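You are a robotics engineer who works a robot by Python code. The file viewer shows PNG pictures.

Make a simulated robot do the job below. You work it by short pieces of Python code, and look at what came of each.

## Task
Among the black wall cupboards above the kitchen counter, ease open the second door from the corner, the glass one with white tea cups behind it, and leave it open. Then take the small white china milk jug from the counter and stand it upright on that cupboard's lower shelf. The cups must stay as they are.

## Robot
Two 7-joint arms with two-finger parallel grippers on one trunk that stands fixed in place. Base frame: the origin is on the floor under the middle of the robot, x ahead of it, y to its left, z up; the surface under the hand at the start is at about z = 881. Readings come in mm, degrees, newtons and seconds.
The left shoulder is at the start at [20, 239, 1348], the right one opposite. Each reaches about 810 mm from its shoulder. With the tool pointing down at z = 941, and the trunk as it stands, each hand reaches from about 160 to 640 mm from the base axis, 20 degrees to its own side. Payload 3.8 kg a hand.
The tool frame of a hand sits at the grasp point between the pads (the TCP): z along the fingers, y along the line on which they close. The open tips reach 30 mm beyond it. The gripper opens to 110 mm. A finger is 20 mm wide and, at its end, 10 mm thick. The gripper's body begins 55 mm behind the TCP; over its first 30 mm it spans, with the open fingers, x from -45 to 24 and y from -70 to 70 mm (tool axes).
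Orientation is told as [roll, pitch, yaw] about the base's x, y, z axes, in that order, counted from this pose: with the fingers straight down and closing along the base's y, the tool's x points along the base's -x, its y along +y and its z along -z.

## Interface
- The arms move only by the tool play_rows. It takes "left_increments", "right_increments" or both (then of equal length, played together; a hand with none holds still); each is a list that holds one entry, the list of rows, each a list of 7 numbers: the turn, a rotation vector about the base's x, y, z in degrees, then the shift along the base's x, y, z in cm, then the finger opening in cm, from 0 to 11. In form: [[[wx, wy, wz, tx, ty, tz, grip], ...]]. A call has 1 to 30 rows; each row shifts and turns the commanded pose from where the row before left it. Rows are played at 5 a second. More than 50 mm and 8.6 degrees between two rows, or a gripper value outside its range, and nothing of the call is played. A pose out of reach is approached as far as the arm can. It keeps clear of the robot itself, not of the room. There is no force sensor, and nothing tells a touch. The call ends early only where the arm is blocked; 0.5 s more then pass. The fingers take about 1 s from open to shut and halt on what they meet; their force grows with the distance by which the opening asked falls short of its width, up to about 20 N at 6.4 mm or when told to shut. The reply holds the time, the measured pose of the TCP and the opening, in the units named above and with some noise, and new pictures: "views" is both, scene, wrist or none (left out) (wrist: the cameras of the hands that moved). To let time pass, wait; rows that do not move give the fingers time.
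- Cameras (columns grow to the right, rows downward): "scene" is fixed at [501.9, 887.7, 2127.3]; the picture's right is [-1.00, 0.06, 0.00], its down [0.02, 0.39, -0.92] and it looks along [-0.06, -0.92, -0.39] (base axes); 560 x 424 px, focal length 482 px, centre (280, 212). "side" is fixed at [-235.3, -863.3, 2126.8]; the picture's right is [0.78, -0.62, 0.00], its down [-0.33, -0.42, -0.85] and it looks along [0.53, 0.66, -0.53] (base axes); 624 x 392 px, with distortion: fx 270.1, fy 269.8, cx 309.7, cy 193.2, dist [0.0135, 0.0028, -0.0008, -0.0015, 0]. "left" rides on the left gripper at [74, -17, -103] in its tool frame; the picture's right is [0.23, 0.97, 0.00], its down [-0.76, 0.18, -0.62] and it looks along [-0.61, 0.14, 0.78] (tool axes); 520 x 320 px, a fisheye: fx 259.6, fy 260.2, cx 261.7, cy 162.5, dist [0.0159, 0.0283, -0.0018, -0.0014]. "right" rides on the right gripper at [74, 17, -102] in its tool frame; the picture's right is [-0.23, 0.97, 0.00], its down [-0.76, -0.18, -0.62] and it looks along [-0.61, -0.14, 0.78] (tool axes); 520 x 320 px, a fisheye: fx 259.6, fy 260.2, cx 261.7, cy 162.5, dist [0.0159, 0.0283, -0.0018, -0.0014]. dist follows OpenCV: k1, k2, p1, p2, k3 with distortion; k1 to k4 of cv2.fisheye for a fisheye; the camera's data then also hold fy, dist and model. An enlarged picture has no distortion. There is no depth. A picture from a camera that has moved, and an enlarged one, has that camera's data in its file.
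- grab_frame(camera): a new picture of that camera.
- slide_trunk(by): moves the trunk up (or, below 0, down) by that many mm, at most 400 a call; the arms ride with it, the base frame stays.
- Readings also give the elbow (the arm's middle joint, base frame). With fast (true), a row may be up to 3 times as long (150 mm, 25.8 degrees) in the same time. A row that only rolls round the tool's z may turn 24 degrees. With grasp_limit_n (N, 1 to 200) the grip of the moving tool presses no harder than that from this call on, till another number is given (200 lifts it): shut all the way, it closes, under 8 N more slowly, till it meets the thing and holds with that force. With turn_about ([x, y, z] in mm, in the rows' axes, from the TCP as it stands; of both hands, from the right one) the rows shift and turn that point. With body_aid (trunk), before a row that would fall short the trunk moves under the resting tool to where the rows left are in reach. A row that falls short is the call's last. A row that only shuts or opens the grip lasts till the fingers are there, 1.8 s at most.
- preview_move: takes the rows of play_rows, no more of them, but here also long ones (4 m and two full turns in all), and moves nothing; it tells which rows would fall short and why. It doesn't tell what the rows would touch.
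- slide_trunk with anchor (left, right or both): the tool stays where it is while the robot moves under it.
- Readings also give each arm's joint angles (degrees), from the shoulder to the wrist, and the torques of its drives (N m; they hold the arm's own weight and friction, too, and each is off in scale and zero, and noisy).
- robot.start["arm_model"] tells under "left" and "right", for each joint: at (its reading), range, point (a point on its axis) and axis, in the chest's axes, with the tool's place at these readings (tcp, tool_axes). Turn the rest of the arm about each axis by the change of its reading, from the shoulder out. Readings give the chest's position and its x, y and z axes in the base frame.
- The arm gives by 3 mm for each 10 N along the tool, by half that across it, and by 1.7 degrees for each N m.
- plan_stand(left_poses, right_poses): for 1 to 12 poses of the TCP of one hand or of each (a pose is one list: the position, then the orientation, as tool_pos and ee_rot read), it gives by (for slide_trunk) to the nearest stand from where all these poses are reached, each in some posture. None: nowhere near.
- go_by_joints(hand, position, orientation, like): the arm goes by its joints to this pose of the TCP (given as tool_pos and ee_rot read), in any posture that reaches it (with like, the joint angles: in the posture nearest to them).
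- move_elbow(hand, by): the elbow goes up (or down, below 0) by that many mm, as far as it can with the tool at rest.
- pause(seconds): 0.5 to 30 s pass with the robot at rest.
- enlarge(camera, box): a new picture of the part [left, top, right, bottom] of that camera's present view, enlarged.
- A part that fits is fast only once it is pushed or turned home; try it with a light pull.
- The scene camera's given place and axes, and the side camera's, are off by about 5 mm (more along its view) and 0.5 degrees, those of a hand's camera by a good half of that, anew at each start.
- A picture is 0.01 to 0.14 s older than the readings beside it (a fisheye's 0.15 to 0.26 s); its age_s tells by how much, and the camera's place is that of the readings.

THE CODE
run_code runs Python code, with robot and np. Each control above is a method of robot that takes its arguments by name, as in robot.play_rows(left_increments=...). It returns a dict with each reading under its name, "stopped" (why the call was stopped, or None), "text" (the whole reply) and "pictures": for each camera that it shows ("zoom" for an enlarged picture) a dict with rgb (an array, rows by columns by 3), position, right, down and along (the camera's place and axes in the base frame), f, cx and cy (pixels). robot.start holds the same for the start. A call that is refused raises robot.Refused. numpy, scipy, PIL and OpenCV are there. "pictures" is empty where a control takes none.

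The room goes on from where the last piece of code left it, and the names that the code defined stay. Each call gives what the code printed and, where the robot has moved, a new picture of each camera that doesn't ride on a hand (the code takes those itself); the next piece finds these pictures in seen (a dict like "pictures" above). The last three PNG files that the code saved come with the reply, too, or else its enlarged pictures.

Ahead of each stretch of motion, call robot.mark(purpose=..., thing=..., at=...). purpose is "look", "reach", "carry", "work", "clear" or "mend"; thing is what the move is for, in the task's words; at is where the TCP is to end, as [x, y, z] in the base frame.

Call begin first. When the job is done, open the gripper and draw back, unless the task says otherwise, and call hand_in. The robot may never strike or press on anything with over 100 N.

Request:
begin()

```text
The code runs in /workdir/runs/start0.
time_s: 0.0
left_tool_pos: [360.3, 239.0, 1607.3]
left_ee_rot: [0.1, -0.2, 0.1]
left_opening: 109.9
left_joint angles: [166.6, 17.8, -145.4, 61.3, -24.5, 115.2, -158.7]
left_joint torques: [9.06, -1.92, 2.1, -4.79, 0.0, 0.05, 0.05]
left_elbow: [116.7, 322.6, 1646.6]
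right_tool_pos: [466.4, -239.8, 1276.4]
right_ee_rot: [0.0, -0.1, 0.0]
right_opening: 110.1
right_joint angles: [91.9, 44.0, -71.7, 95.5, -86.7, 109.4, -127.7]
right_joint torques: [18.72, 0.16, 8.04, 1.38, 0.18, 0.07, -0.13]
right_elbow: [270.9, -443.5, 1364.5]
trunk travel left (down, up): [-444.0, 126.0]
chest position: [0.2, -0.5, 1347.6]
chest axes: [[1.0, 0.0, 0.0], [0.0, 1.0, 0.0], [0.0, 0.0, 1.0]]
at 0 s; pictures: scene, side
```

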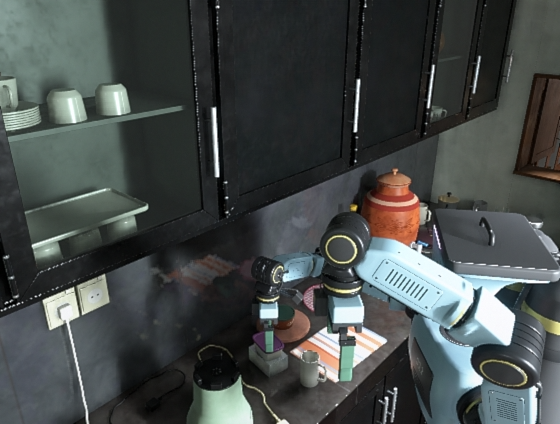

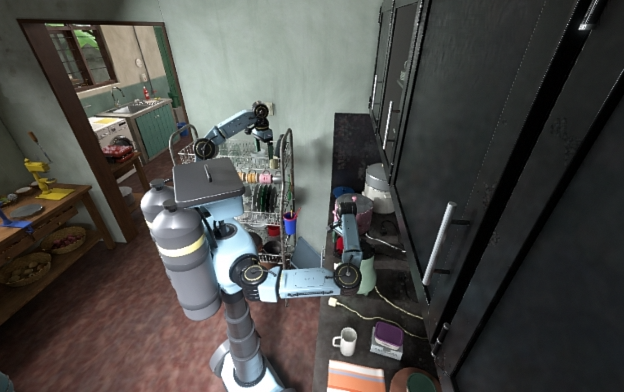

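```python
import json
from PIL import Image
print({k:(v if k not in('pictures',) else list(v)) for k,v in robot.start.items()})
for c,p in robot.start['pictures'].items():
    print(c,{k:v for k,v in p.items() if k!='rgb'})
def save(p,name,s=1):
    im=Image.fromarray(p['rgb'])
    if s!=1: im=im.resize((int(im.width*s),int(im.height*s)),Image.LANCZOS)
    im.save(name)
L0=robot.grab_frame(camera='left'); R0=robot.grab_frame(camera='right')
print(L0['text'],R0['text'])
save(L0['pictures']['left'],'l0.png',2);save(R0['pictures']['right'],'r0.png',2)
save(robot.start['pictures']['scene'],'s0.png',2)
```

```text
{'stopped': None, 'text': 'time_s: 0.0\nleft_tool_pos: [360.3, 239.0, 1607.3]\nleft_ee_rot: [0.1, -0.2, 0.1]\nleft_opening: 109.9\nleft_joint angles: [166.6, 17.8, -145.4, 61.3, -24.5, 115.2, -158.7]\nleft_joint torques: [9.06, -1.92, 2.1, -4.79, 0.0, 0.05, 0.05]\nleft_elbow: [116.7, 322.6, 1646.6]\nright_tool_pos: [466.4, -239.8, 1276.4]\nright_ee_rot: [0.0, -0.1, 0.0]\nright_opening: 110.1\nright_joint angles: [91.9, 44.0, -71.7, 95.5, -86.7, 109.4, -127.7]\nright_joint torques: [18.72, 0.16, 8.04, 1.38, 0.18, 0.07, -0.13]\nright_elbow: [270.9, -443.5, 1364.5]\ntrunk travel left (down, up): [-444.0, 126.0]\nchest position: [0.2, -0.5, 1347.6]\nchest axes: [[1.0, 0.0, 0.0], [0.0, 1.0, 0.0], [0.0, 0.0, 1.0]]', 'time_s': 0.0, 'left_tool_pos': [360.3, 239.0, 1607.3], 'left_ee_rot': [0.1, -0.2, 0.1], 'left_opening': 109.9, 'left_joint angles': [166.6, 17.8, -145.4, 61.3, -24.5, 115.2, -158.7], 'left_joint torques': [9.06, -1.92, 2.1, -4.79, 0.0, 0.05, 0.05], 'left_elbow': [116.7, 322.6, 1646.6], 'right_tool_pos': [466.4, -239.8, 1276.4], 'right_ee_rot': [0.0, -0.1, 0.0], 'right_opening': 110.1, 'right_joint angles': [91.9, 44.0, -71.7, 95.5, -86.7, 109.4, -127.7], 'right_joint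 torques': [18.72, 0.16, 8.04, 1.38, 0.18, 0.07, -0.13], 'right_elbow': [270.9, -443.5, 1364.5], 'trunk travel left (down, up)': [-444.0, 126.0], 'chest position': [0.2, -0.5, 1347.6], 'chest axes': [[1.0, 0.0, 0.0], [0.0, 1.0, 0.0], [0.0, 0.0, 1.0]], 'pictures': ['scene', 'right', 'left', 'side'], 'arm_model': {'left': {'at': [166.65, 17.77, -145.37, 61.29, -24.51, 115.16, -158.68], 'range': [[-66.0, 170.0], [-23.0, 147.0], [-147.0, 147.0], [2.0, 144.0], [-164.0, 164.0], [-115.0, 115.0], [-172.0, 172.0]], 'point': [[20.0, 169.8, 0.0], [20.0, 238.8, 0.0], [41.3, 268.3, 89.6], [115.8, 321.2, 298.1], [189.8, 305.6, 363.0], [360.4, 239.2, 449.3], [360.4, 239.2, 394.3]], 'axis': [[0.0, -1.0, 0.0], [-0.973, 0.0, 0.2309], [-0.2199, -0.3053, -0.9265], [0.4949, 0.7836, -0.3756], [-0.843, 0.328, -0.4264], [0.3627, 0.9319, -0.0004], [-0.0012, 0.0009, 1.0]], 'slides': [False, False, False, False, False, False, False], 'tcp': [360.6, 239.1, 259.3], 'tool_axes': [[-1.0, -0.0009, -0.0012], [-0.0009, 1.0, -0.0009], [0.0012, -0.0009, -1.0]]}, 'right': {'at': [91.85, 43.98, -71.68, 95.45, -86.66, 109.36, -127.69], 'range': [[-66.0, 170.0], [-23.0, 147.0], [-147.0, 147.0], [2.0, 144.0], [-164.0, 164.0], [-115.0, 115.0], [-172.0, 172.0]], 'point': [[20.0, -169.8, 0.0], [20.0, -238.8, 0.0], [89.6, -306.0, 2.2], [271.1, -442.5, 17.4], [349.1, -390.0, 50.6], [465.9, -239.0, 117.8], [465.9, -239.0, 62.8]], 'axis': [[0.0, -1.0, 0.0], [0.0323, 0.0, -0.9995], [0.7192, -0.6944, 0.0232], [-0.2488, -0.2262, 0.9418], [0.5775, 0.746, 0.3317], [-0.7908, 0.6121, 0.0], [0.0001, 0.0002, -1.0]], 'slides': [False, False, False, False, False, False, False], 'tcp': [465.9, -239.0, -72.2], 'tool_axes': [[-1.0, 0.001, -0.0001], [0.001, 1.0, 0.0002], [0.0001, 0.0002, -1.0]]}}}
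scene {'position': array([ 501.9,  887.7, 2127.3]), 'right': array([-0.9981,  0.0613,  0.    ]), 'down': array([ 0.0237,  0.3856, -0.9224]), 'along': array([-0.0565, -0.9206, -0.3863]), 'f': 482.2, 'cx': 280.0, 'cy': 212.0, 'age_s': 0.041}
right {'position': array([ 392.2, -222.3, 1377.6]), 'right': array([ 0.2281,  0.9736, -0.    ]), 'down': array([ 0.7611, -0.1783,  0.6237]), 'along': array([ 0.6073, -0.1422, -0.7816]), 'f': 259.6, 'cx': 261.7, 'cy': 162.5, 'fy': 260.2, 'dist': array([ 0.0159,  0.0283, -0.0018, -0.0014]), 'model': 'fisheye', 'age_s': 0.248}
left {'position': array([ 286.4,  221.4, 1709.2]), 'right': array([-0.2287,  0.9735, -0.0023]), 'down': array([0.7608, 0.1802, 0.6234]), 'along': array([ 0.6074,  0.1408, -0.7819]), 'f': 259.6, 'cx': 261.7, 'cy': 162.5, 'fy': 260.2, 'dist': array([ 0.0159,  0.0283, -0.0018, -0.0014]), 'model': 'fisheye', 'age_s': 0.218}
side {'position': array([-235.3, -863.3, 2126.8]), 'right': array([ 0.782 , -0.6233,  0.    ]), 'down': array([-0.3316, -0.4161, -0.8467]), 'along': array([ 0.5278,  0.6621, -0.5321]), 'f': 270.1, 'cx': 309.7, 'cy': 193.2, 'fy': 269.8, 'dist': array([ 0.0135,  0.0028, -0.0008, -0.0015,  0.    ]), 'model': 'radial', 'age_s': 0.041}
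taken taken
at 0 s; pictures: l0.png, r0.png, s0.png
```

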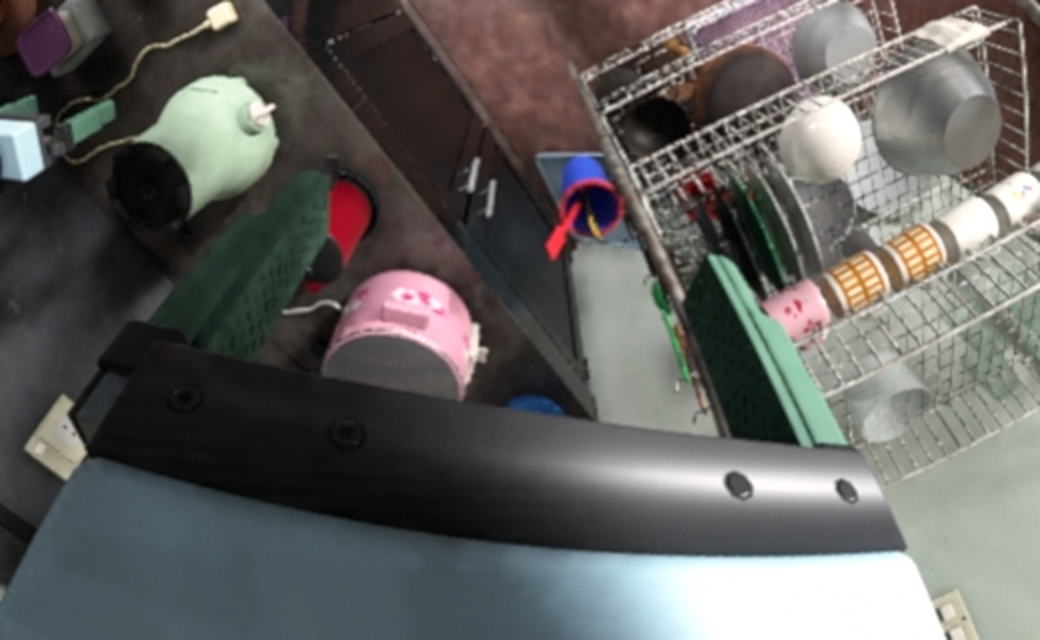

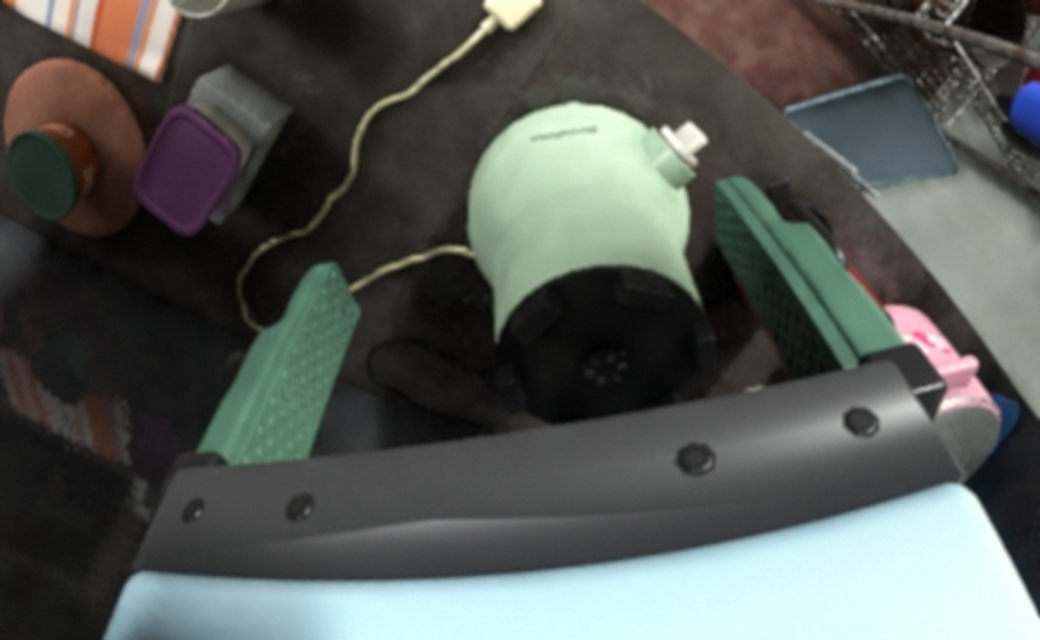

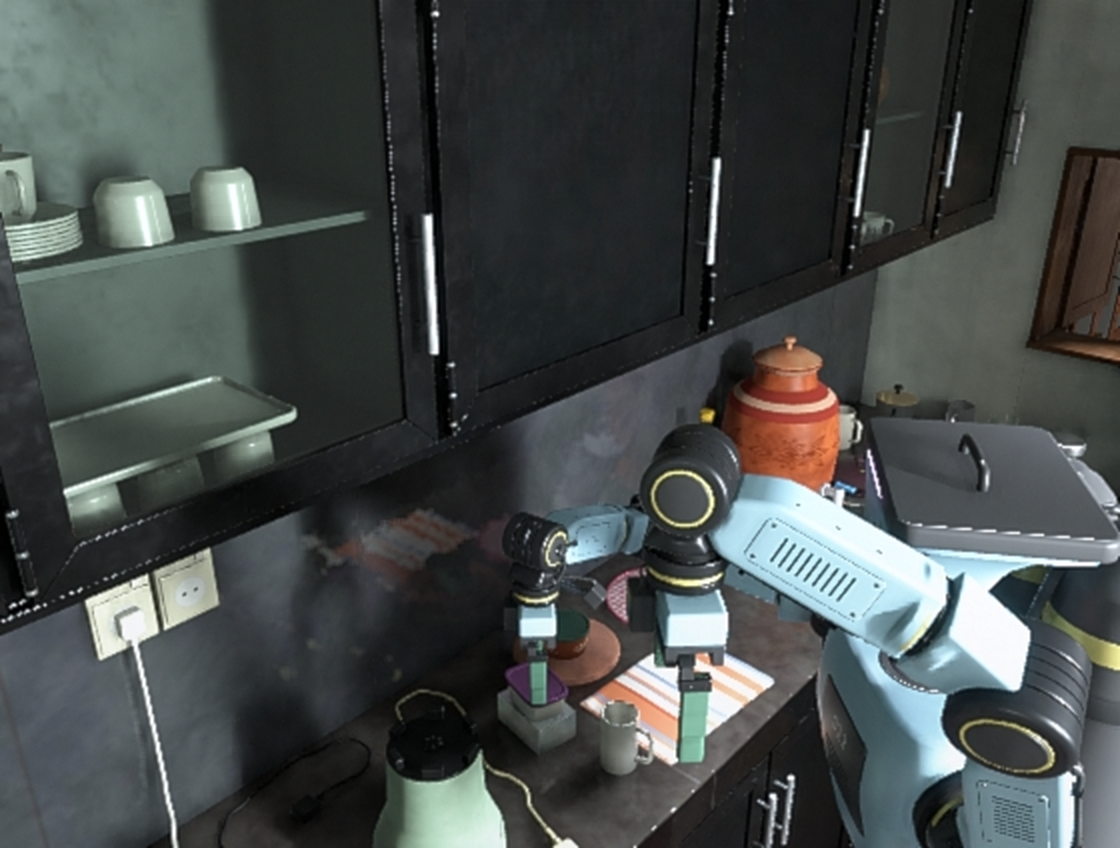

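```python
Z={}
def zoom(cam,box,name):
    r=robot.enlarge(camera=cam,box=box); p=r['pictures']['zoom']; Z[name]=p; save(p,name+'.png'); print(name,p['rgb'].shape,{k:v for k,v in p.items() if k!='rgb'}); return p
zoom('scene',[0,0,280,320],'sc_door')
zoom('side',[330,0,480,200],'si_door')
zoom('scene',[260,320,360,410],'sc_jug')
```

```text
sc_door (424, 560, 3) {'position': array([ 501.9,  887.7, 2127.3]), 'right': array([-0.9981,  0.0613,  0.    ]), 'down': array([ 0.0237,  0.3856, -0.9224]), 'along': array([-0.0565, -0.9206, -0.3863]), 'f': 638.9, 'cx': 371.0, 'cy': 280.9, 'age_s': 0.041}
si_door (388, 624, 3) {'position': array([-235.3, -863.3, 2126.8]), 'right': array([ 0.782 , -0.6233,  0.    ]), 'down': array([-0.3316, -0.4161, -0.8467]), 'along': array([ 0.5278,  0.6621, -0.5321]), 'f': 528.5, 'cx': 125.9, 'cy': 374.9, 'age_s': 0.041}
sc_jug (424, 560, 3) {'position': array([ 501.9,  887.7, 2127.3]), 'right': array([-0.9981,  0.0613,  0.    ]), 'down': array([ 0.0237,  0.3856, -0.9224]), 'along': array([-0.0565, -0.9206, -0.3863]), 'f': 2271.8, 'cx': 138.7, 'cy': -508.8, 'age_s': 0.041}
at 0 s; pictures: sc_door.png, si_door.png, sc_jug.png
```

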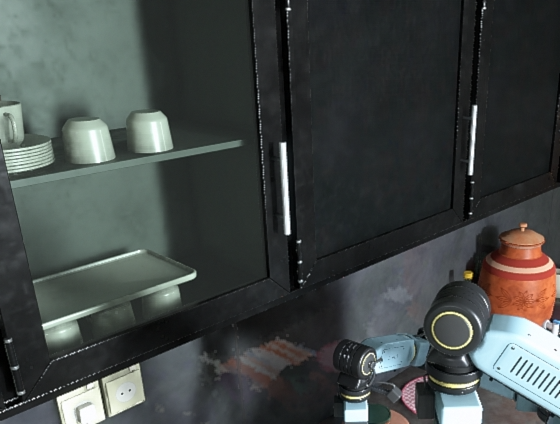

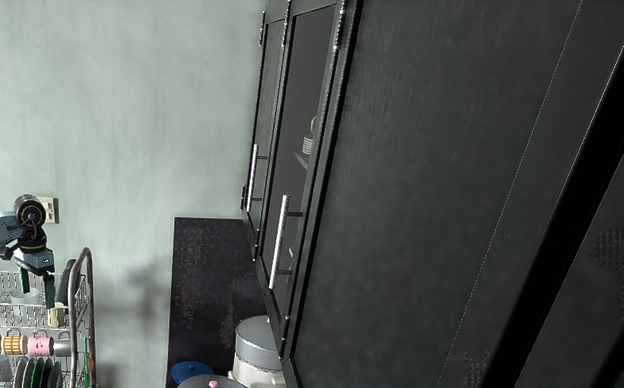

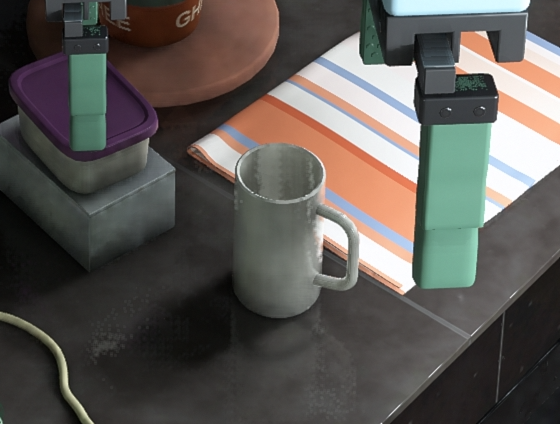

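```python
zoom('side',[310,310,410,380],'si_jug')
zoom('side',[370,90,410,160],'si_handle')
zoom('scene',[180,90,260,230],'sc_handle')
```

```text
si_jug (388, 624, 3) {'position': array([-235.3, -863.3, 2126.8]), 'right': array([ 0.782 , -0.6233,  0.    ]), 'down': array([-0.3316, -0.4161, -0.8467]), 'along': array([ 0.5278,  0.6621, -0.5321]), 'f': 1512.2, 'cx': 30.5, 'cy': -653.1, 'age_s': 0.041}
si_handle (388, 624, 3) {'position': array([-235.3, -863.3, 2126.8]), 'right': array([ 0.782 , -0.6233,  0.    ]), 'down': array([-0.3316, -0.4161, -0.8467]), 'along': array([ 0.5278,  0.6621, -0.5321]), 'f': 1503.4, 'cx': -134.7, 'cy': 573.0, 'age_s': 0.041}
sc_handle (424, 560, 3) {'position': array([ 501.9,  887.7, 2127.3]), 'right': array([-0.9981,  0.0613,  0.    ]), 'down': array([ 0.0237,  0.3856, -0.9224]), 'along': array([-0.0565, -0.9206, -0.3863]), 'f': 1460.4, 'cx': 461.7, 'cy': 369.5, 'age_s': 0.041}
at 0 s; pictures: si_jug.png, si_handle.png, sc_handle.png
```

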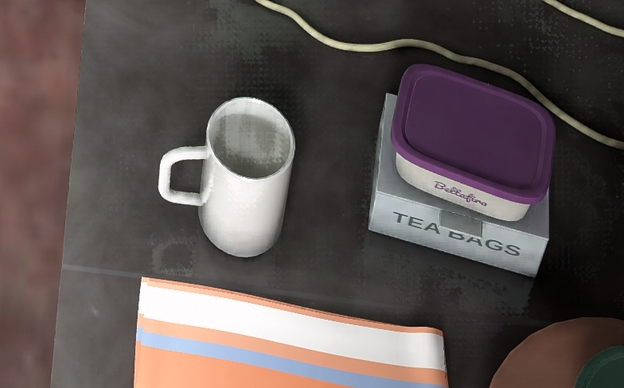

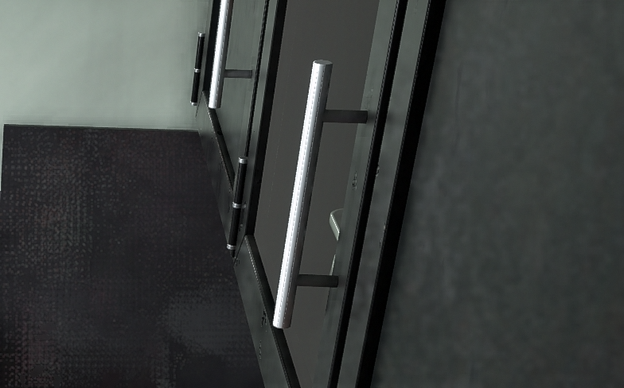

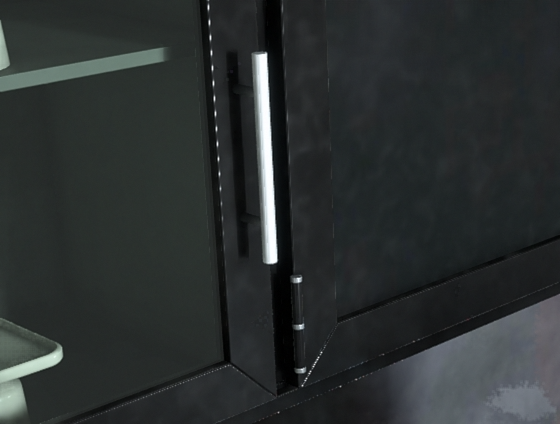

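```python
zoom('scene',[0,160,230,330],'sc_shelf')
zoom('scene',[0,220,90,330],'sc_hinge')
zoom('side',[290,150,460,392],'si_counter')
```

```text
sc_shelf (424, 560, 3) {'position': array([ 501.9,  887.7, 2127.3]), 'right': array([-0.9981,  0.0613,  0.    ]), 'down': array([ 0.0237,  0.3856, -0.9224]), 'along': array([-0.0565, -0.9206, -0.3863]), 'f': 1174.1, 'cx': 681.7, 'cy': 131.7, 'age_s': 0.041}
sc_hinge (424, 560, 3) {'position': array([ 501.9,  887.7, 2127.3]), 'right': array([-0.9981,  0.0613,  0.    ]), 'down': array([ 0.0237,  0.3856, -0.9224]), 'along': array([-0.0565, -0.9206, -0.3863]), 'f': 1858.8, 'cx': 1079.3, 'cy': -30.8, 'age_s': 0.041}
si_counter (388, 624, 3) {'position': array([-235.3, -863.3, 2126.8]), 'right': array([ 0.782 , -0.6233,  0.    ]), 'down': array([-0.3316, -0.4161, -0.8467]), 'along': array([ 0.5278,  0.6621, -0.5321]), 'f': 435.5, 'cx': 206.9, 'cy': 69.5, 'age_s': 0.041}
at 0 s; pictures: sc_shelf.png, sc_hinge.png, si_counter.png
```

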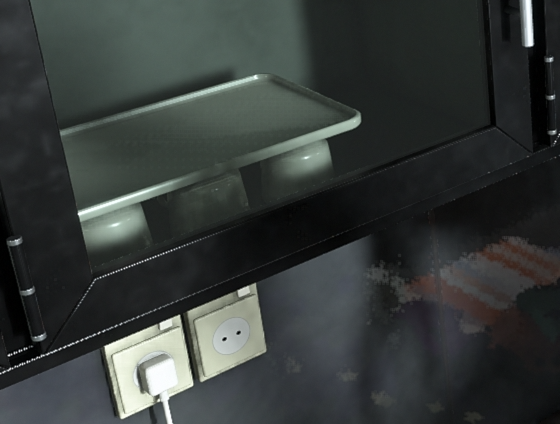

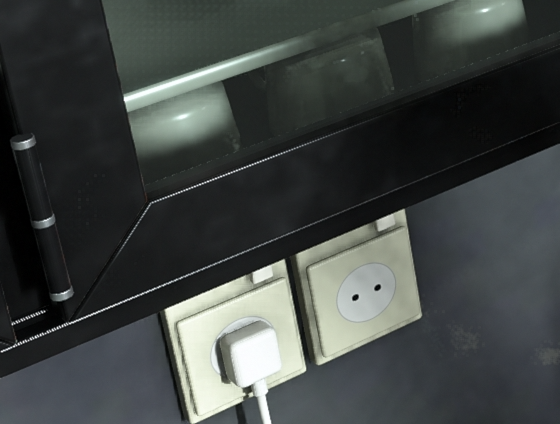

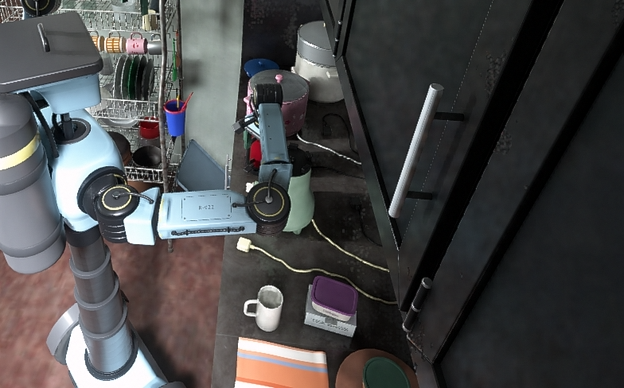

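```python
import cv2
np.set_printoptions(precision=1,suppress=True,linewidth=160)
def ray(p,u,v):
    f=p['f'];fy=p.get('fy',f)
    if p.get('model')=='fisheye':
        K=np.array([[f,0,p['cx']],[0,fy,p['cy']],[0,0,1]])
        x,y=cv2.fisheye.undistortPoints(np.array([[[u,v]]],float),K,np.array(p['dist'],float))[0,0]
    elif p.get('model')=='radial':
        K=np.array([[f,0,p['cx']],[0,fy,p['cy']],[0,0,1]])
        x,y=cv2.undistortPoints(np.array([[[u,v]]],float),K,np.array(p['dist'],float))[0,0]
    else: x,y=(u-p['cx'])/f,(v-p['cy'])/fy
    d=x*np.array(p['right'])+y*np.array(p['down'])+np.array(p['along'])
    return np.array(p['position'],float),d/np.linalg.norm(d)
def proj(p,X):
    X=np.atleast_2d(np.array(X,float))-p['position']
    c=np.stack([X@p['right'],X@p['down'],X@p['along']],1)
    f=p['f'];fy=p.get('fy',f)
    K=np.array([[f,0,p['cx']],[0,fy,p['cy']],[0,0,1]])
    if p.get('model')=='fisheye':
        r=np.hypot(c[:,0],c[:,1]);th=np.arctan2(r,c[:,2]);k=p['dist']
        td=th*(1+k[0]*th**2+k[1]*th**4+k[2]*th**6+k[3]*th**8)
        return np.stack([p['cx']+f*td*c[:,0]/r,p['cy']+fy*td*c[:,1]/r],1)
    if p.get('model')=='radial':
        return cv2.projectPoints(c,np.zeros(3),np.zeros(3),K,np.array(p['dist'],float))[0][:,0]
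    return np.stack([p['cx']+f*c[:,0]/c[:,2],p['cy']+fy*c[:,1]/c[:,2]],1)
def tri(*obs):
    A=np.zeros((3,3));b=np.zeros(3);R=[]
    for p,u,v in obs:
        o,d=ray(p,u,v);M=np.eye(3)-np.outer(d,d);A+=M;b+=M@o;R.append((o,M))
    X=np.linalg.solve(A,b)
    return X,[round(float(np.linalg.norm(M@(X-o))),1) for o,M in R]
def onz(p,u,v,z):
    o,d=ray(p,u,v);return o+d*(z-o[2])/d[2]
def onplane(p,u,v,P,n):
    o,d=ray(p,u,v);return o+d*((np.array(P)-o)@n)/(d@n)
print('handle top',tri((Z['sc_handle'],259.5,54),(Z['si_handle'],322.5,63)))
print('handle bot',tri((Z['sc_handle'],270,261),(Z['si_handle'],281.5,324)))
print('hinge top',tri((Z['sc_hinge'],22.5,140),(Z['si_handle'],243.5,158)))
print('hinge mid',tri((Z['sc_hinge'],43,222),(Z['si_handle'],237,205.5)))
print('hinge bot',tri((Z['sc_hinge'],62,296),(Z['si_handle'],230.5,248)))
print('post top base',tri((Z['sc_handle'],233,88),(Z['si_handle'],368,117)))
print('post bot base',tri((Z['sc_handle'],243,218),(Z['si_handle'],338,281)))
print('jug rim',tri((Z['sc_jug'],280,173),(Z['si_jug'],251,138)))
print('teabox corner',tri((Z['sc_jug'],89,214),(Z['si_jug'],386,94)))
print('towel corner',tri((Z['sc_jug'],404,293),(Z['si_jug'],142,277)),tri((Z['sc_jug'],188,151),(Z['si_jug'],442,328)))
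```

```text
handle top (array([ 588.7, -289.9, 1903.6]), [6.5, 6.5])
handle bot (array([ 588.1, -291.9, 1730. ]), [6.5, 6.5])
hinge top (array([ 968.1,   48.4, 1692.4]), [5.4, 5.4])
hinge mid (array([ 968. ,   47.8, 1645.3]), [5.9, 5.9])
hinge bot (array([ 967.3,   47.9, 1601.6]), [6.3, 6.3])
post top base (array([ 613.2, -313.2, 1871.5]), [7.0, 7.0])
post bot base (array([ 611.2, -314.1, 1761.8]), [6.0, 6.0])
jug rim (array([ 308.5, -459.4, 1008.3]), [6.4, 6.4])
teabox corner (array([ 448.3, -483.2,  955.8]), [8.1, 8.1])
towel corner (array([ 213.7, -446.2,  902.7]), [5.6, 5.6]) (array([ 363.9, -613.9,  906.6]), [6.1, 6.1])
at 0 s; pictures: none, as the robot has not moved
```

```python
from scipy.spatial.transform import Rotation as Rot
from scipy.optimize import least_squares
AM=robot.start['arm_model']
def fk(h,q,chest=np.array([0,0,1347.6]),full=False):
    m=AM[h];R=np.eye(3);t=np.zeros(3);pts=[];axs=[]
    for i in range(7):
        a=np.array(m['axis'][i]);a=a/np.linalg.norm(a);p=np.array(m['point'][i])
        pts.append(R@p+t+chest);axs.append(R@a)
        Ri=Rot.from_rotvec(a*np.radians(q[i]-m['at'][i])).as_matrix()
        t=R@(p-Ri@p)+t;R=R@Ri
    P=R@np.array(m['tcp'])+t+chest;Rt=R@np.array(m['tool_axes']).T
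    return (P,Rt,np.array(pts),np.array(axs)) if full else (P,Rt)
for h in('left','right'):
    P,Rt,pts,axs=fk(h,[0,0,0,0,0,0,0],full=True)
    print(h,P,'\n',np.round(Rt,2).tolist(),'\n',pts,'\n',np.round(axs,2).tolist())
print(proj(robot.start['pictures']['scene'],[[360,239,1607],[466,-240,1276]]),proj(robot.start['pictures']['side'],[[360,239,1607],[466,-240,1276]]))
zoom('scene',[300,290,400,390],'sc_lg')
zoom('scene',[230,280,310,360],'sc_rg')
zoom('side',[235,110,305,175],'si_lg')
```

```text
left [ 20.1 238.9 537.6] 
 [[-1.0, 0.0, -0.0], [0.0, 1.0, 0.0], [0.0, 0.0, -1.0]] 
 [[  20.   169.8 1347.6]
 [  20.   238.8 1347.6]
 [  20.   238.8 1250.9]
 [  49.5  238.8 1025.2]
 [  20.   238.8  930. ]
 [  20.   238.9  727.6]
 [  20.1  238.8  672.6]] 
 [[0.0, -1.0, 0.0], [1.0, 0.0, 0.0], [0.0, -0.0, 1.0], [-0.0, -1.0, -0.0], [-0.0, -0.0, 1.0], [-0.0, -1.0, -0.0], [0.0, -0.0, 1.0]]
right [  19.9 -238.9  537.5] 
 [[-1.0, 0.0, -0.0], [0.0, 1.0, -0.0], [0.0, -0.0, -1.0]] 
 [[  20.  -169.8 1347.6]
 [  20.  -238.8 1347.6]
 [  20.  -238.8 1250.8]
 [  49.5 -238.8 1025.2]
 [  20.  -238.8  929.9]
 [  19.9 -238.9  727.5]
 [  19.9 -238.9  672.5]] 
 [[0.0, -1.0, 0.0], [-1.0, 0.0, -0.0], [-0.0, -0.0, -1.0], [0.0, -1.0, 0.0], [-0.0, 0.0, -1.0], [-0.0, -1.0, 0.0], [-0.0, -0.0, -1.0]]
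[[340.9 347.4]
 [268.3 335.1]] [[264.3 149. ]
 [344.6 243.1]]
sc_lg (424, 560, 3) {'position': array([ 501.9,  887.7, 2127.3]), 'right': array([-1. ,  0.1,  0. ]), 'down': array([ 0. ,  0.4, -0.9]), 'along': array([-0.1, -0.9, -0.4]), 'f': 2044.6, 'cx': -16.8, 'cy': -330.7, 'age_s': 0.041}
sc_rg (424, 560, 3) {'position': array([ 501.9,  887.7, 2127.3]), 'right': array([-1. ,  0.1,  0. ]), 'down': array([ 0. ,  0.4, -0.9]), 'along': array([-0.1, -0.9, -0.4]), 'f': 2555.8, 'cx': 333.0, 'cy': -360.4, 'age_s': 0.041}
si_lg (388, 624, 3) {'position': array([-235.3, -863.3, 2126.8]), 'right': array([ 0.8, -0.6,  0. ]), 'down': array([-0.3, -0.4, -0.8]), 'along': array([ 0.5,  0.7, -0.5]), 'f': 1614.4, 'cx': 548.4, 'cy': 496.7, 'age_s': 0.041}
at 0 s; pictures: sc_lg.png, sc_rg.png, si_lg.png
```

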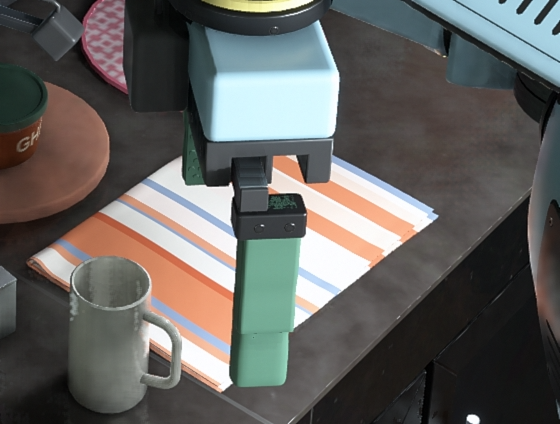

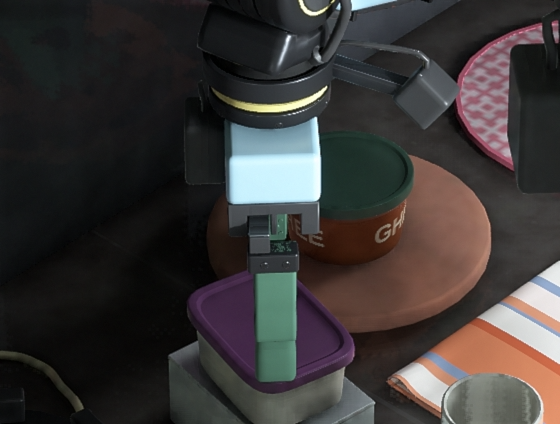

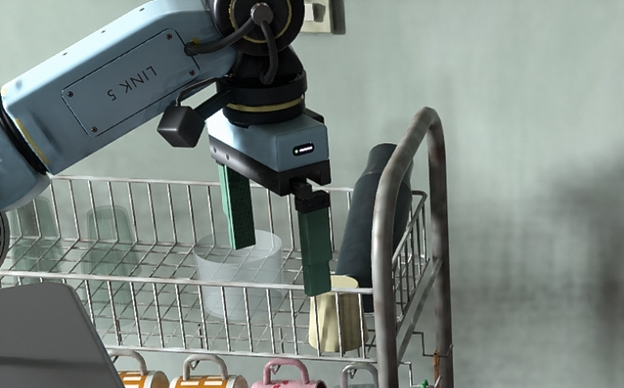

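```python
np.set_printoptions(precision=3,suppress=True,linewidth=160)
print(proj(Z['sc_lg'],[360.3,304,1577.3]),proj(Z['sc_rg'],[466.4,-174.8,1246.4]),proj(Z['si_lg'],[[360.3,174,1577.3],[360.3,294,1577.3]]))
zoom('right',[0,0,170,125],'r_box')
zoom('left',[0,0,140,100],'l_box')
zoom('side',[315,215,395,310],'si_rg')
```

```text
[[267.975 421.744]] [[275.516 417.702]] [[322.766 292.196]
 [247.876 245.318]]
r_box (520, 520, 3) {'position': array([ 392.2, -222.3, 1377.6]), 'right': array([ 0.228,  0.974, -0.   ]), 'down': array([ 0.761, -0.178,  0.624]), 'along': array([ 0.607, -0.142, -0.782]), 'f': 260.9, 'cx': 559.2, 'cy': 559.2, 'age_s': 0.248}
l_box (520, 520, 3) {'position': array([ 286.4,  221.4, 1709.2]), 'right': array([-0.229,  0.974, -0.002]), 'down': array([0.761, 0.18 , 0.623]), 'along': array([ 0.607,  0.141, -0.782]), 'f': 276.4, 'cx': 592.6, 'cy': 592.6, 'age_s': 0.218}
si_rg (388, 624, 3) {'position': array([-235.3, -863.3, 2126.8]), 'right': array([ 0.782, -0.623,  0.   ]), 'down': array([-0.332, -0.416, -0.847]), 'along': array([ 0.528,  0.662, -0.532]), 'f': 1104.4, 'cx': 126.7, 'cy': -89.2, 'age_s': 0.041}
at 0 s; pictures: r_box.png, l_box.png, si_rg.png
```

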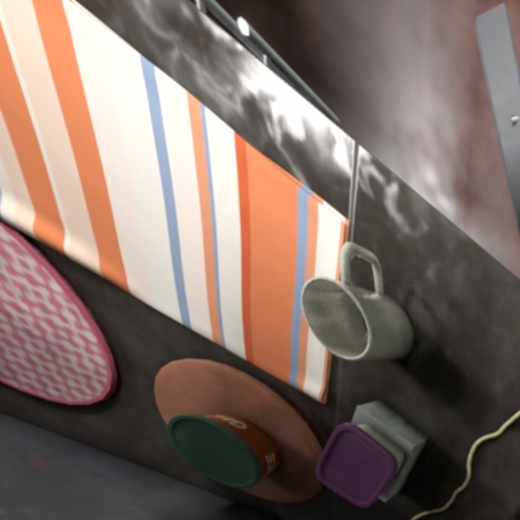

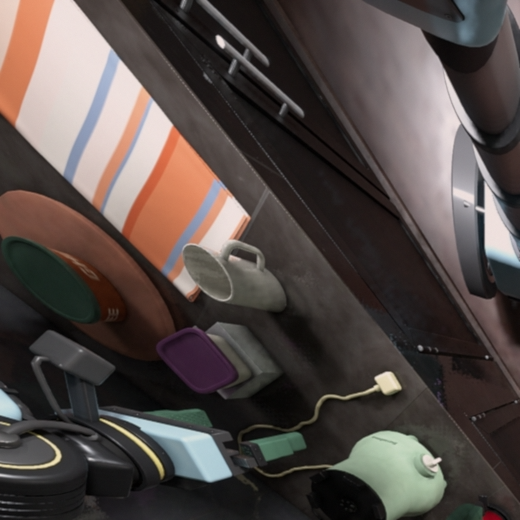

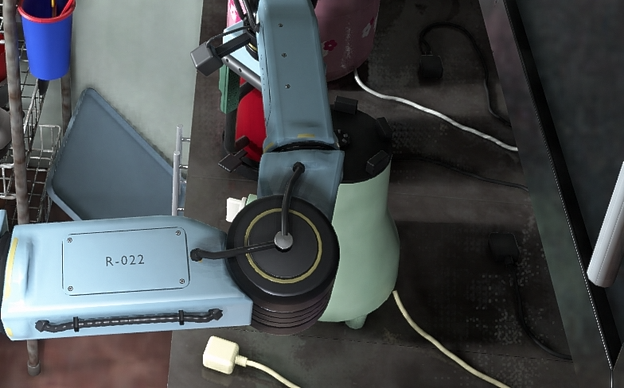

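```python
camof=lambda n:{'sc':'scene','si':'side'}.get(n[:2], 'right' if n[0]=='r' else 'left')
cams=['scene','side','right','left']
def corr(p,c):
    q=dict(p);R=Rot.from_rotvec(np.radians(c[:3])).as_matrix()
    B=np.array([p['right'],p['down'],p['along']],float).T
    B2=B@R
    q['right'],q['down'],q['along']=B2.T;q['position']=np.array(p['position'])+B@c[3:];return q
PT={
'htop':[('sc_handle',259.5,54),('si_handle',322.5,63)],
'hbot':[('sc_handle',270,261),('si_handle',281.5,324)],
'hinT':[('sc_hinge',22.5,140),('si_handle',243.5,158)],
'hinM':[('sc_hinge',43,222),('si_handle',237,205.5)],
'hinB':[('sc_hinge',62,296),('si_handle',230.5,248)],
'postT':[('sc_handle',233,88),('si_handle',368,117)],
'postB':[('sc_handle',243,218),('si_handle',338,281)],
'rim':[('sc_jug',280,173),('si_jug',251,138),('r_box',335,319),('l_box',207,272)],
'towA':[('sc_jug',404,293),('si_jug',142,277),('r_box',349,220),('l_box',250,218)],
'towB':[('sc_jug',188,151),('si_jug',442,328),('r_box',325,402),('l_box',192,300)],
'seam':[('sc_jug',468,337),('si_jug',62,267),('r_box',357,143),('l_box',270,190)],
'plug':[('si_rg',220,354),('l_box',387,382)],
}
KN=[('sc_lg',258,386,[360.3,304,1577.3]),('sc_rg',276,381,[466.4,-174.8,1246.4]),('si_lg',318,294,[360.3,174,1577.3]),('si_lg',245,248,[360.3,294,1577.3]),
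    ('l_box',303,443,[466.4,-179.8,1246.4])]
def BA():
    names=list(PT)
    X0=np.concatenate([np.zeros(24)]+[tri(*[(Z[n],u,v) for n,u,v in PT[k]])[0] for k in names])
    def res(x):
        C={c:x[6*i:6*i+6] for i,c in enumerate(cams)};r=[]
        for i,c in enumerate(cams):
            s=1 if i<2 else .55
            r+=list(C[c]/(s*np.array([.5,.5,.5,4,4,7])))
        for j,k in enumerate(names):
            X=x[24+3*j:27+3*j]
            for n,u,v in PT[k]:
                r+=list((proj(corr(Z[n],C[camof(n)]),X)[0]-[u,v])/1.5)
        for n,u,v,X in KN: r+=list((proj(corr(Z[n],C[camof(n)]),X)[0]-[u,v])/2.5)
        for a,b in(('htop','hbot'),('hinT','hinB'),('postT','postB')):
            i,j=names.index(a),names.index(b)
            r+=list((x[24+3*i:26+3*i]-x[24+3*j:26+3*j])/1.0)
        return np.array(r)
    s=least_squares(res,X0,loss='soft_l1')
    C={c:s.x[6*i:6*i+6] for i,c in enumerate(cams)}
    P={k:s.x[24+3*j:27+3*j] for j,k in enumerate(names)}
    return C,P,s.fun
C,P,fun=BA()
print(C);[print(k,v) for k,v in P.items()];print(np.round(fun,1))
```

```text
{'scene': array([ -0.54 ,  -0.043,  -0.05 ,   1.975,   1.696, -10.015]), 'side': array([ 0.049,  0.132,  0.07 ,  0.07 , -0.071, -1.681]), 'right': array([-0.036, -0.057,  0.033,  0.171,  0.081,  1.571]), 'left': array([-0.061,  0.316, -0.063,  0.021, -0.022,  0.729])}
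htop [ 591.817 -288.959 1898.429]
hbot [ 591.985 -288.906 1723.39 ]
hinT [ 975.646   52.069 1686.471]
hinM [ 975.893   51.837 1639.054]
hinB [ 975.594   52.14  1594.96 ]
postT [ 616.093 -311.985 1865.899]
postB [ 615.715 -311.752 1755.334]
rim [ 311.46  -453.199  991.611]
towA [ 217.287 -438.671  882.456]
towB [ 368.651 -609.277  885.15 ]
seam [ 174.729 -393.135  879.965]
plug [ 417.033 -240.323  896.821]
[-1.1 -0.1 -0.1  0.5  0.4 -1.4  0.1  0.3  0.1  0.  -0.  -0.2 -0.1 -0.2  0.1  0.1  0.   0.4 -0.2  1.2 -0.2  0.  -0.   0.2 -0.1  0.3  0.  -0.2  0.2 -0.1 -0.
  0.1 -0.1 -0.2 -0.3  0.3  0.   0.   0.  -0.   0.1  0.1  0.3 -0.2  0.5  0.5 -0.1 -0.4 -0.6 -0.5  0.1  0.4  1.  -1.2 -0.   0.2  0.5  0.2  0.6  0.6 -0.8  0.3
  0.1 -0.1 -0.5 -0.3  0.4 -0.6 -0.5 -0.2 -0.5  0.2 -0.5 -0.2  0.   0.8  0.9  0.3  0.7 -0.3  0.3  0.2 -0.6 -0.4 -0.1  0.  -0.1  0.1  0.4  0.  -1.   0.5  0.4
  0.1 -0.4 -0.3 -0.5 -0.6 -0.2 -0.1  0.1 -0.1  0.4 -0.2]
at 0 s; pictures: none, as the robot has not moved
```

```python
ZC=lambda n:corr(Z[n],C[camof(n)])
SC=corr(robot.start['pictures']['scene'],C['scene']);SI=corr(robot.start['pictures']['side'],C['side'])
# counter front edge
e=[onz(ZC('si_jug'),88,0,881),onz(ZC('si_jug'),52,386,881),onz(ZC('si_rg'),204,2,881),onz(ZC('si_rg'),169,386,881),onz(ZC('si_counter'),243,60,881)]
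e=np.array(e);print(e);print(np.degrees(np.arctan(np.polyfit(e[:,0],e[:,1],1)[0])))
# other handles (bottom at z 1723)
for uv in [(433/2,353/2),(710/2,264/2),(857/2,216/2),(949/2,187/2)]: print(onz(SC,*uv,1723.4))
print('first door handle',onz(ZC('si_handle'),214,106,1723.4),'hinge',onz(ZC('si_handle'),195,102,1595))
print('next hinge',onz(ZC('sc_handle'),301,370,1595),onz(ZC('sc_handle'),296,279,1686.5))
print('tray corner',tri((ZC('sc_shelf'),360,117),(ZC('si_handle'),331,215)))
zoom('scene',[40,170,130,260],'sc_tray')
zoom('side',[375,20,425,110],'si_up')
zoom('scene',[0,40,220,170],'sc_up')
```

```text
[[ 342.104 -227.884  881.   ]
 [ 114.093 -453.38   881.   ]
 [ 918.903  344.318  881.   ]
 [ 344.028 -226.228  881.   ]
 [1226.815  638.391  881.   ]]
44.51749186514039
[ 592.588 -285.86  1723.4  ]
[ 140.92  -732.386 1723.4  ]
[ -259.489 -1133.595  1723.4  ]
[ -614.528 -1480.931  1723.4  ]
first door handle [ 991.247  107.777 1723.4  ] hinge [1376.69   445.381 1595.   ]
next hinge [ 573.98  -351.084 1595.   ] [ 574.287 -345.073 1686.5  ]
tray corner (array([ 763.145, -184.489, 1712.679]), [27.1, 27.1])
sc_tray (424, 560, 3) {'position': array([ 501.9,  887.7, 2127.3]), 'right': array([-0.998,  0.061,  0.   ]), 'down': array([ 0.024,  0.386, -0.922]), 'along': array([-0.057, -0.921, -0.386]), 'f': 2271.8, 'cx': 1198.7, 'cy': 197.9, 'age_s': 0.041}
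si_up (388, 624, 3) {'position': array([-235.3, -863.3, 2126.8]), 'right': array([ 0.782, -0.623,  0.   ]), 'down': array([-0.332, -0.416, -0.847]), 'along': array([ 0.528,  0.662, -0.532]), 'f': 1176.9, 'cx': -80.4, 'cy': 749.8, 'age_s': 0.041}
sc_up (424, 560, 3) {'position': array([ 501.9,  887.7, 2127.3]), 'right': array([-0.998,  0.061,  0.   ]), 'down': array([ 0.024,  0.386, -0.922]), 'along': array([-0.057, -0.921, -0.386]), 'f': 1227.5, 'cx': 712.7, 'cy': 484.4, 'age_s': 0.041}
at 0 s; pictures: sc_tray.png, si_up.png, sc_up.png
```

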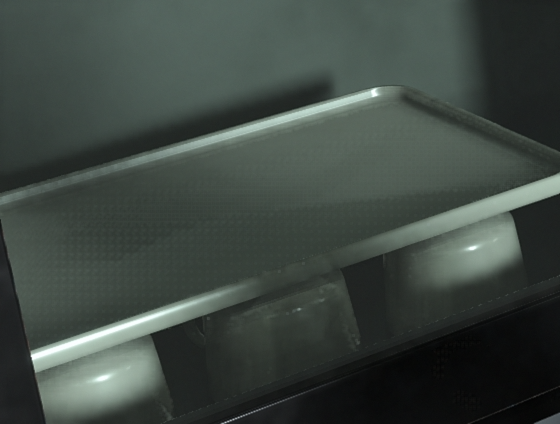

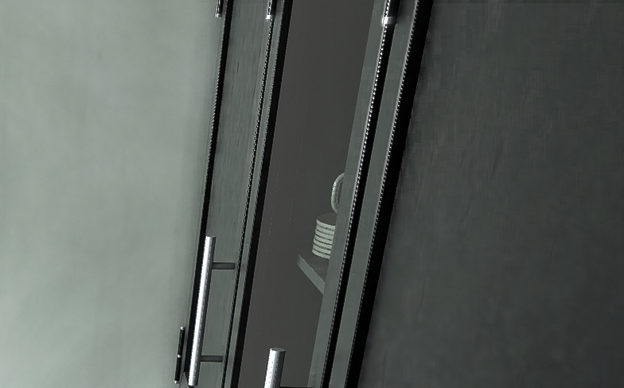

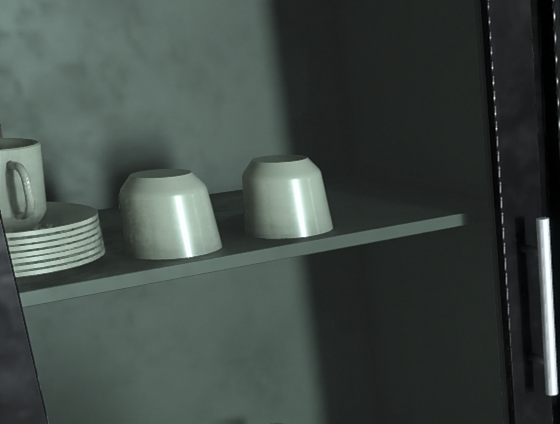

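```python
a=np.radians(44.6);H=np.array([975.7,52.0,0]);U=np.array([-np.cos(a),-np.sin(a),0]);N=np.array([np.sin(a),-np.cos(a),0]);EZ=np.array([0,0,1.])
W=lambda X:np.array([(X-H)@U,(X-H)@N,X[2]])
B=lambda u,n,z:H+u*U+n*N+z*EZ
np.set_printoptions(precision=1,suppress=True,linewidth=160)
for k in P: print(k,W(P[k]))
print('door corners', [W(onplane(ZC(n),u,v,B(0,6.6,0),N)) for n,u,v in [('sc_handle',277,394),('sc_handle',229,363),('sc_hinge',149,203),('sc_hinge',75,318),('sc_handle',262,2)]])
print('carcass bottom', [W(onplane(ZC(n),u,v,B(0,28,0),N)) for n,u,v in [('sc_hinge',2,374),('sc_hinge',558,148),('sc_handle',262,422),('sc_handle',558,303)]])
for uu in (520,535,550): print('upper shelf end',W(onplane(ZC('sc_up'),465,214,B(uu,0,0),U)))
for z in (1670,1690,1710): print('tray',z,[W(onz(ZC('sc_shelf'),u,v,z)) for u,v in [(364,117),(260,72),(80,213),(62,130)]], 'side',W(onz(ZC('si_handle'),331,215,z)))
print('upper shelf side view',W(onz(ZC('si_up'),298,256,1880)))
print('sockets',[W(onplane(ZC('sc_hinge'),300,260,B(0,n,0),N)) for n in (300,350,400)])
print('wall foot',W(onz(SC,230/2,805/2,881)),W(onz(SC,500/2,640/2,881)))
im=Z['sc_shelf']['rgb'].astype(float)/255
Image.fromarray((np.clip(im*2.2,0,1)**0.7*255).astype('uint8')).resize((1120,848)).save('a.png')
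im=Z['sc_door']['rgb'].astype(float)/255
Image.fromarray((np.clip(im*2.2,0,1)**0.7*255).astype('uint8')).resize((1120,848)).save('b.png')
im=Z['si_handle']['rgb'].astype(float)/255
Image.fromarray((np.clip(im*2.2,0,1)**0.7*255).astype('uint8')).resize((1248,776)).save('c.png')
```

```text
htop [ 512.7  -26.8 1898.4]
hbot [ 512.6  -26.7 1723.4]
hinT [  -0.    -0.1 1686.5]
hinM [  -0.     0.3 1639.1]
hinB [  -0.    -0.2 1595. ]
postT [ 511.6    6.7 1865.9]
postB [ 511.7    6.2 1755.3]
rim [ 827.7 -106.7  991.6]
towA [ 884.5 -183.2  882.5]
towB [896.6  44.6 885.1]
seam [ 882.9 -245.5  880. ]
plug [ 603.  -184.1  896.8]
door corners [array([ 540.1,    6.6, 1579.8]), array([ 487.3,    6.6, 1627.4]), array([  53. ,    6.6, 1624.5]), array([   5.1,    6.6, 1575.9]), array([ 546.8,    6.6, 1932.2])]
carcass bottom [array([ -28.9,   28. , 1548.5]), array([ 310.1,   28. , 1545. ]), array([ 538.1,   28. , 1545.3]), array([ 982.2,   28. , 1539.7])]
upper shelf end [ 520.   104.1 1885.9]
upper shelf end [ 535.   124.2 1881.2]
upper shelf end [ 550.   144.3 1876.5]
tray 1670 [array([ 351. ,   44.9, 1670. ]), array([ 349. ,  244.1, 1670. ]), array([  65.6,   42.6, 1670. ]), array([ 130.8,  239. , 1670. ])] side [ 113.    71.4 1670. ]
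tray 1690 [array([ 324.6,    2.2, 1690. ]), array([ 322.7,  192.7, 1690. ]), array([  51.6,    0. , 1690. ]), array([ 114. ,  187.9, 1690. ])] side [ 173.9   59.7 1690. ]
tray 1710 [array([ 298.2,  -40.5, 1710. ]), array([ 296.4,  141.4, 1710. ]), array([  37.6,  -42.5, 1710. ]), array([  97.2,  136.8, 1710. ])] side [ 234.8   47.9 1710. ]
upper shelf side view [ -43.7   75.9 1880. ]
sockets [array([ 243.7,  300. , 1376.6]), array([ 263.9,  350. , 1346.1]), array([ 284.1,  400. , 1315.6])]
wall foot [302.4 322.5 881. ] [941.8 313.3 881. ]
at 0 s; pictures: a.png, b.png, c.png
```

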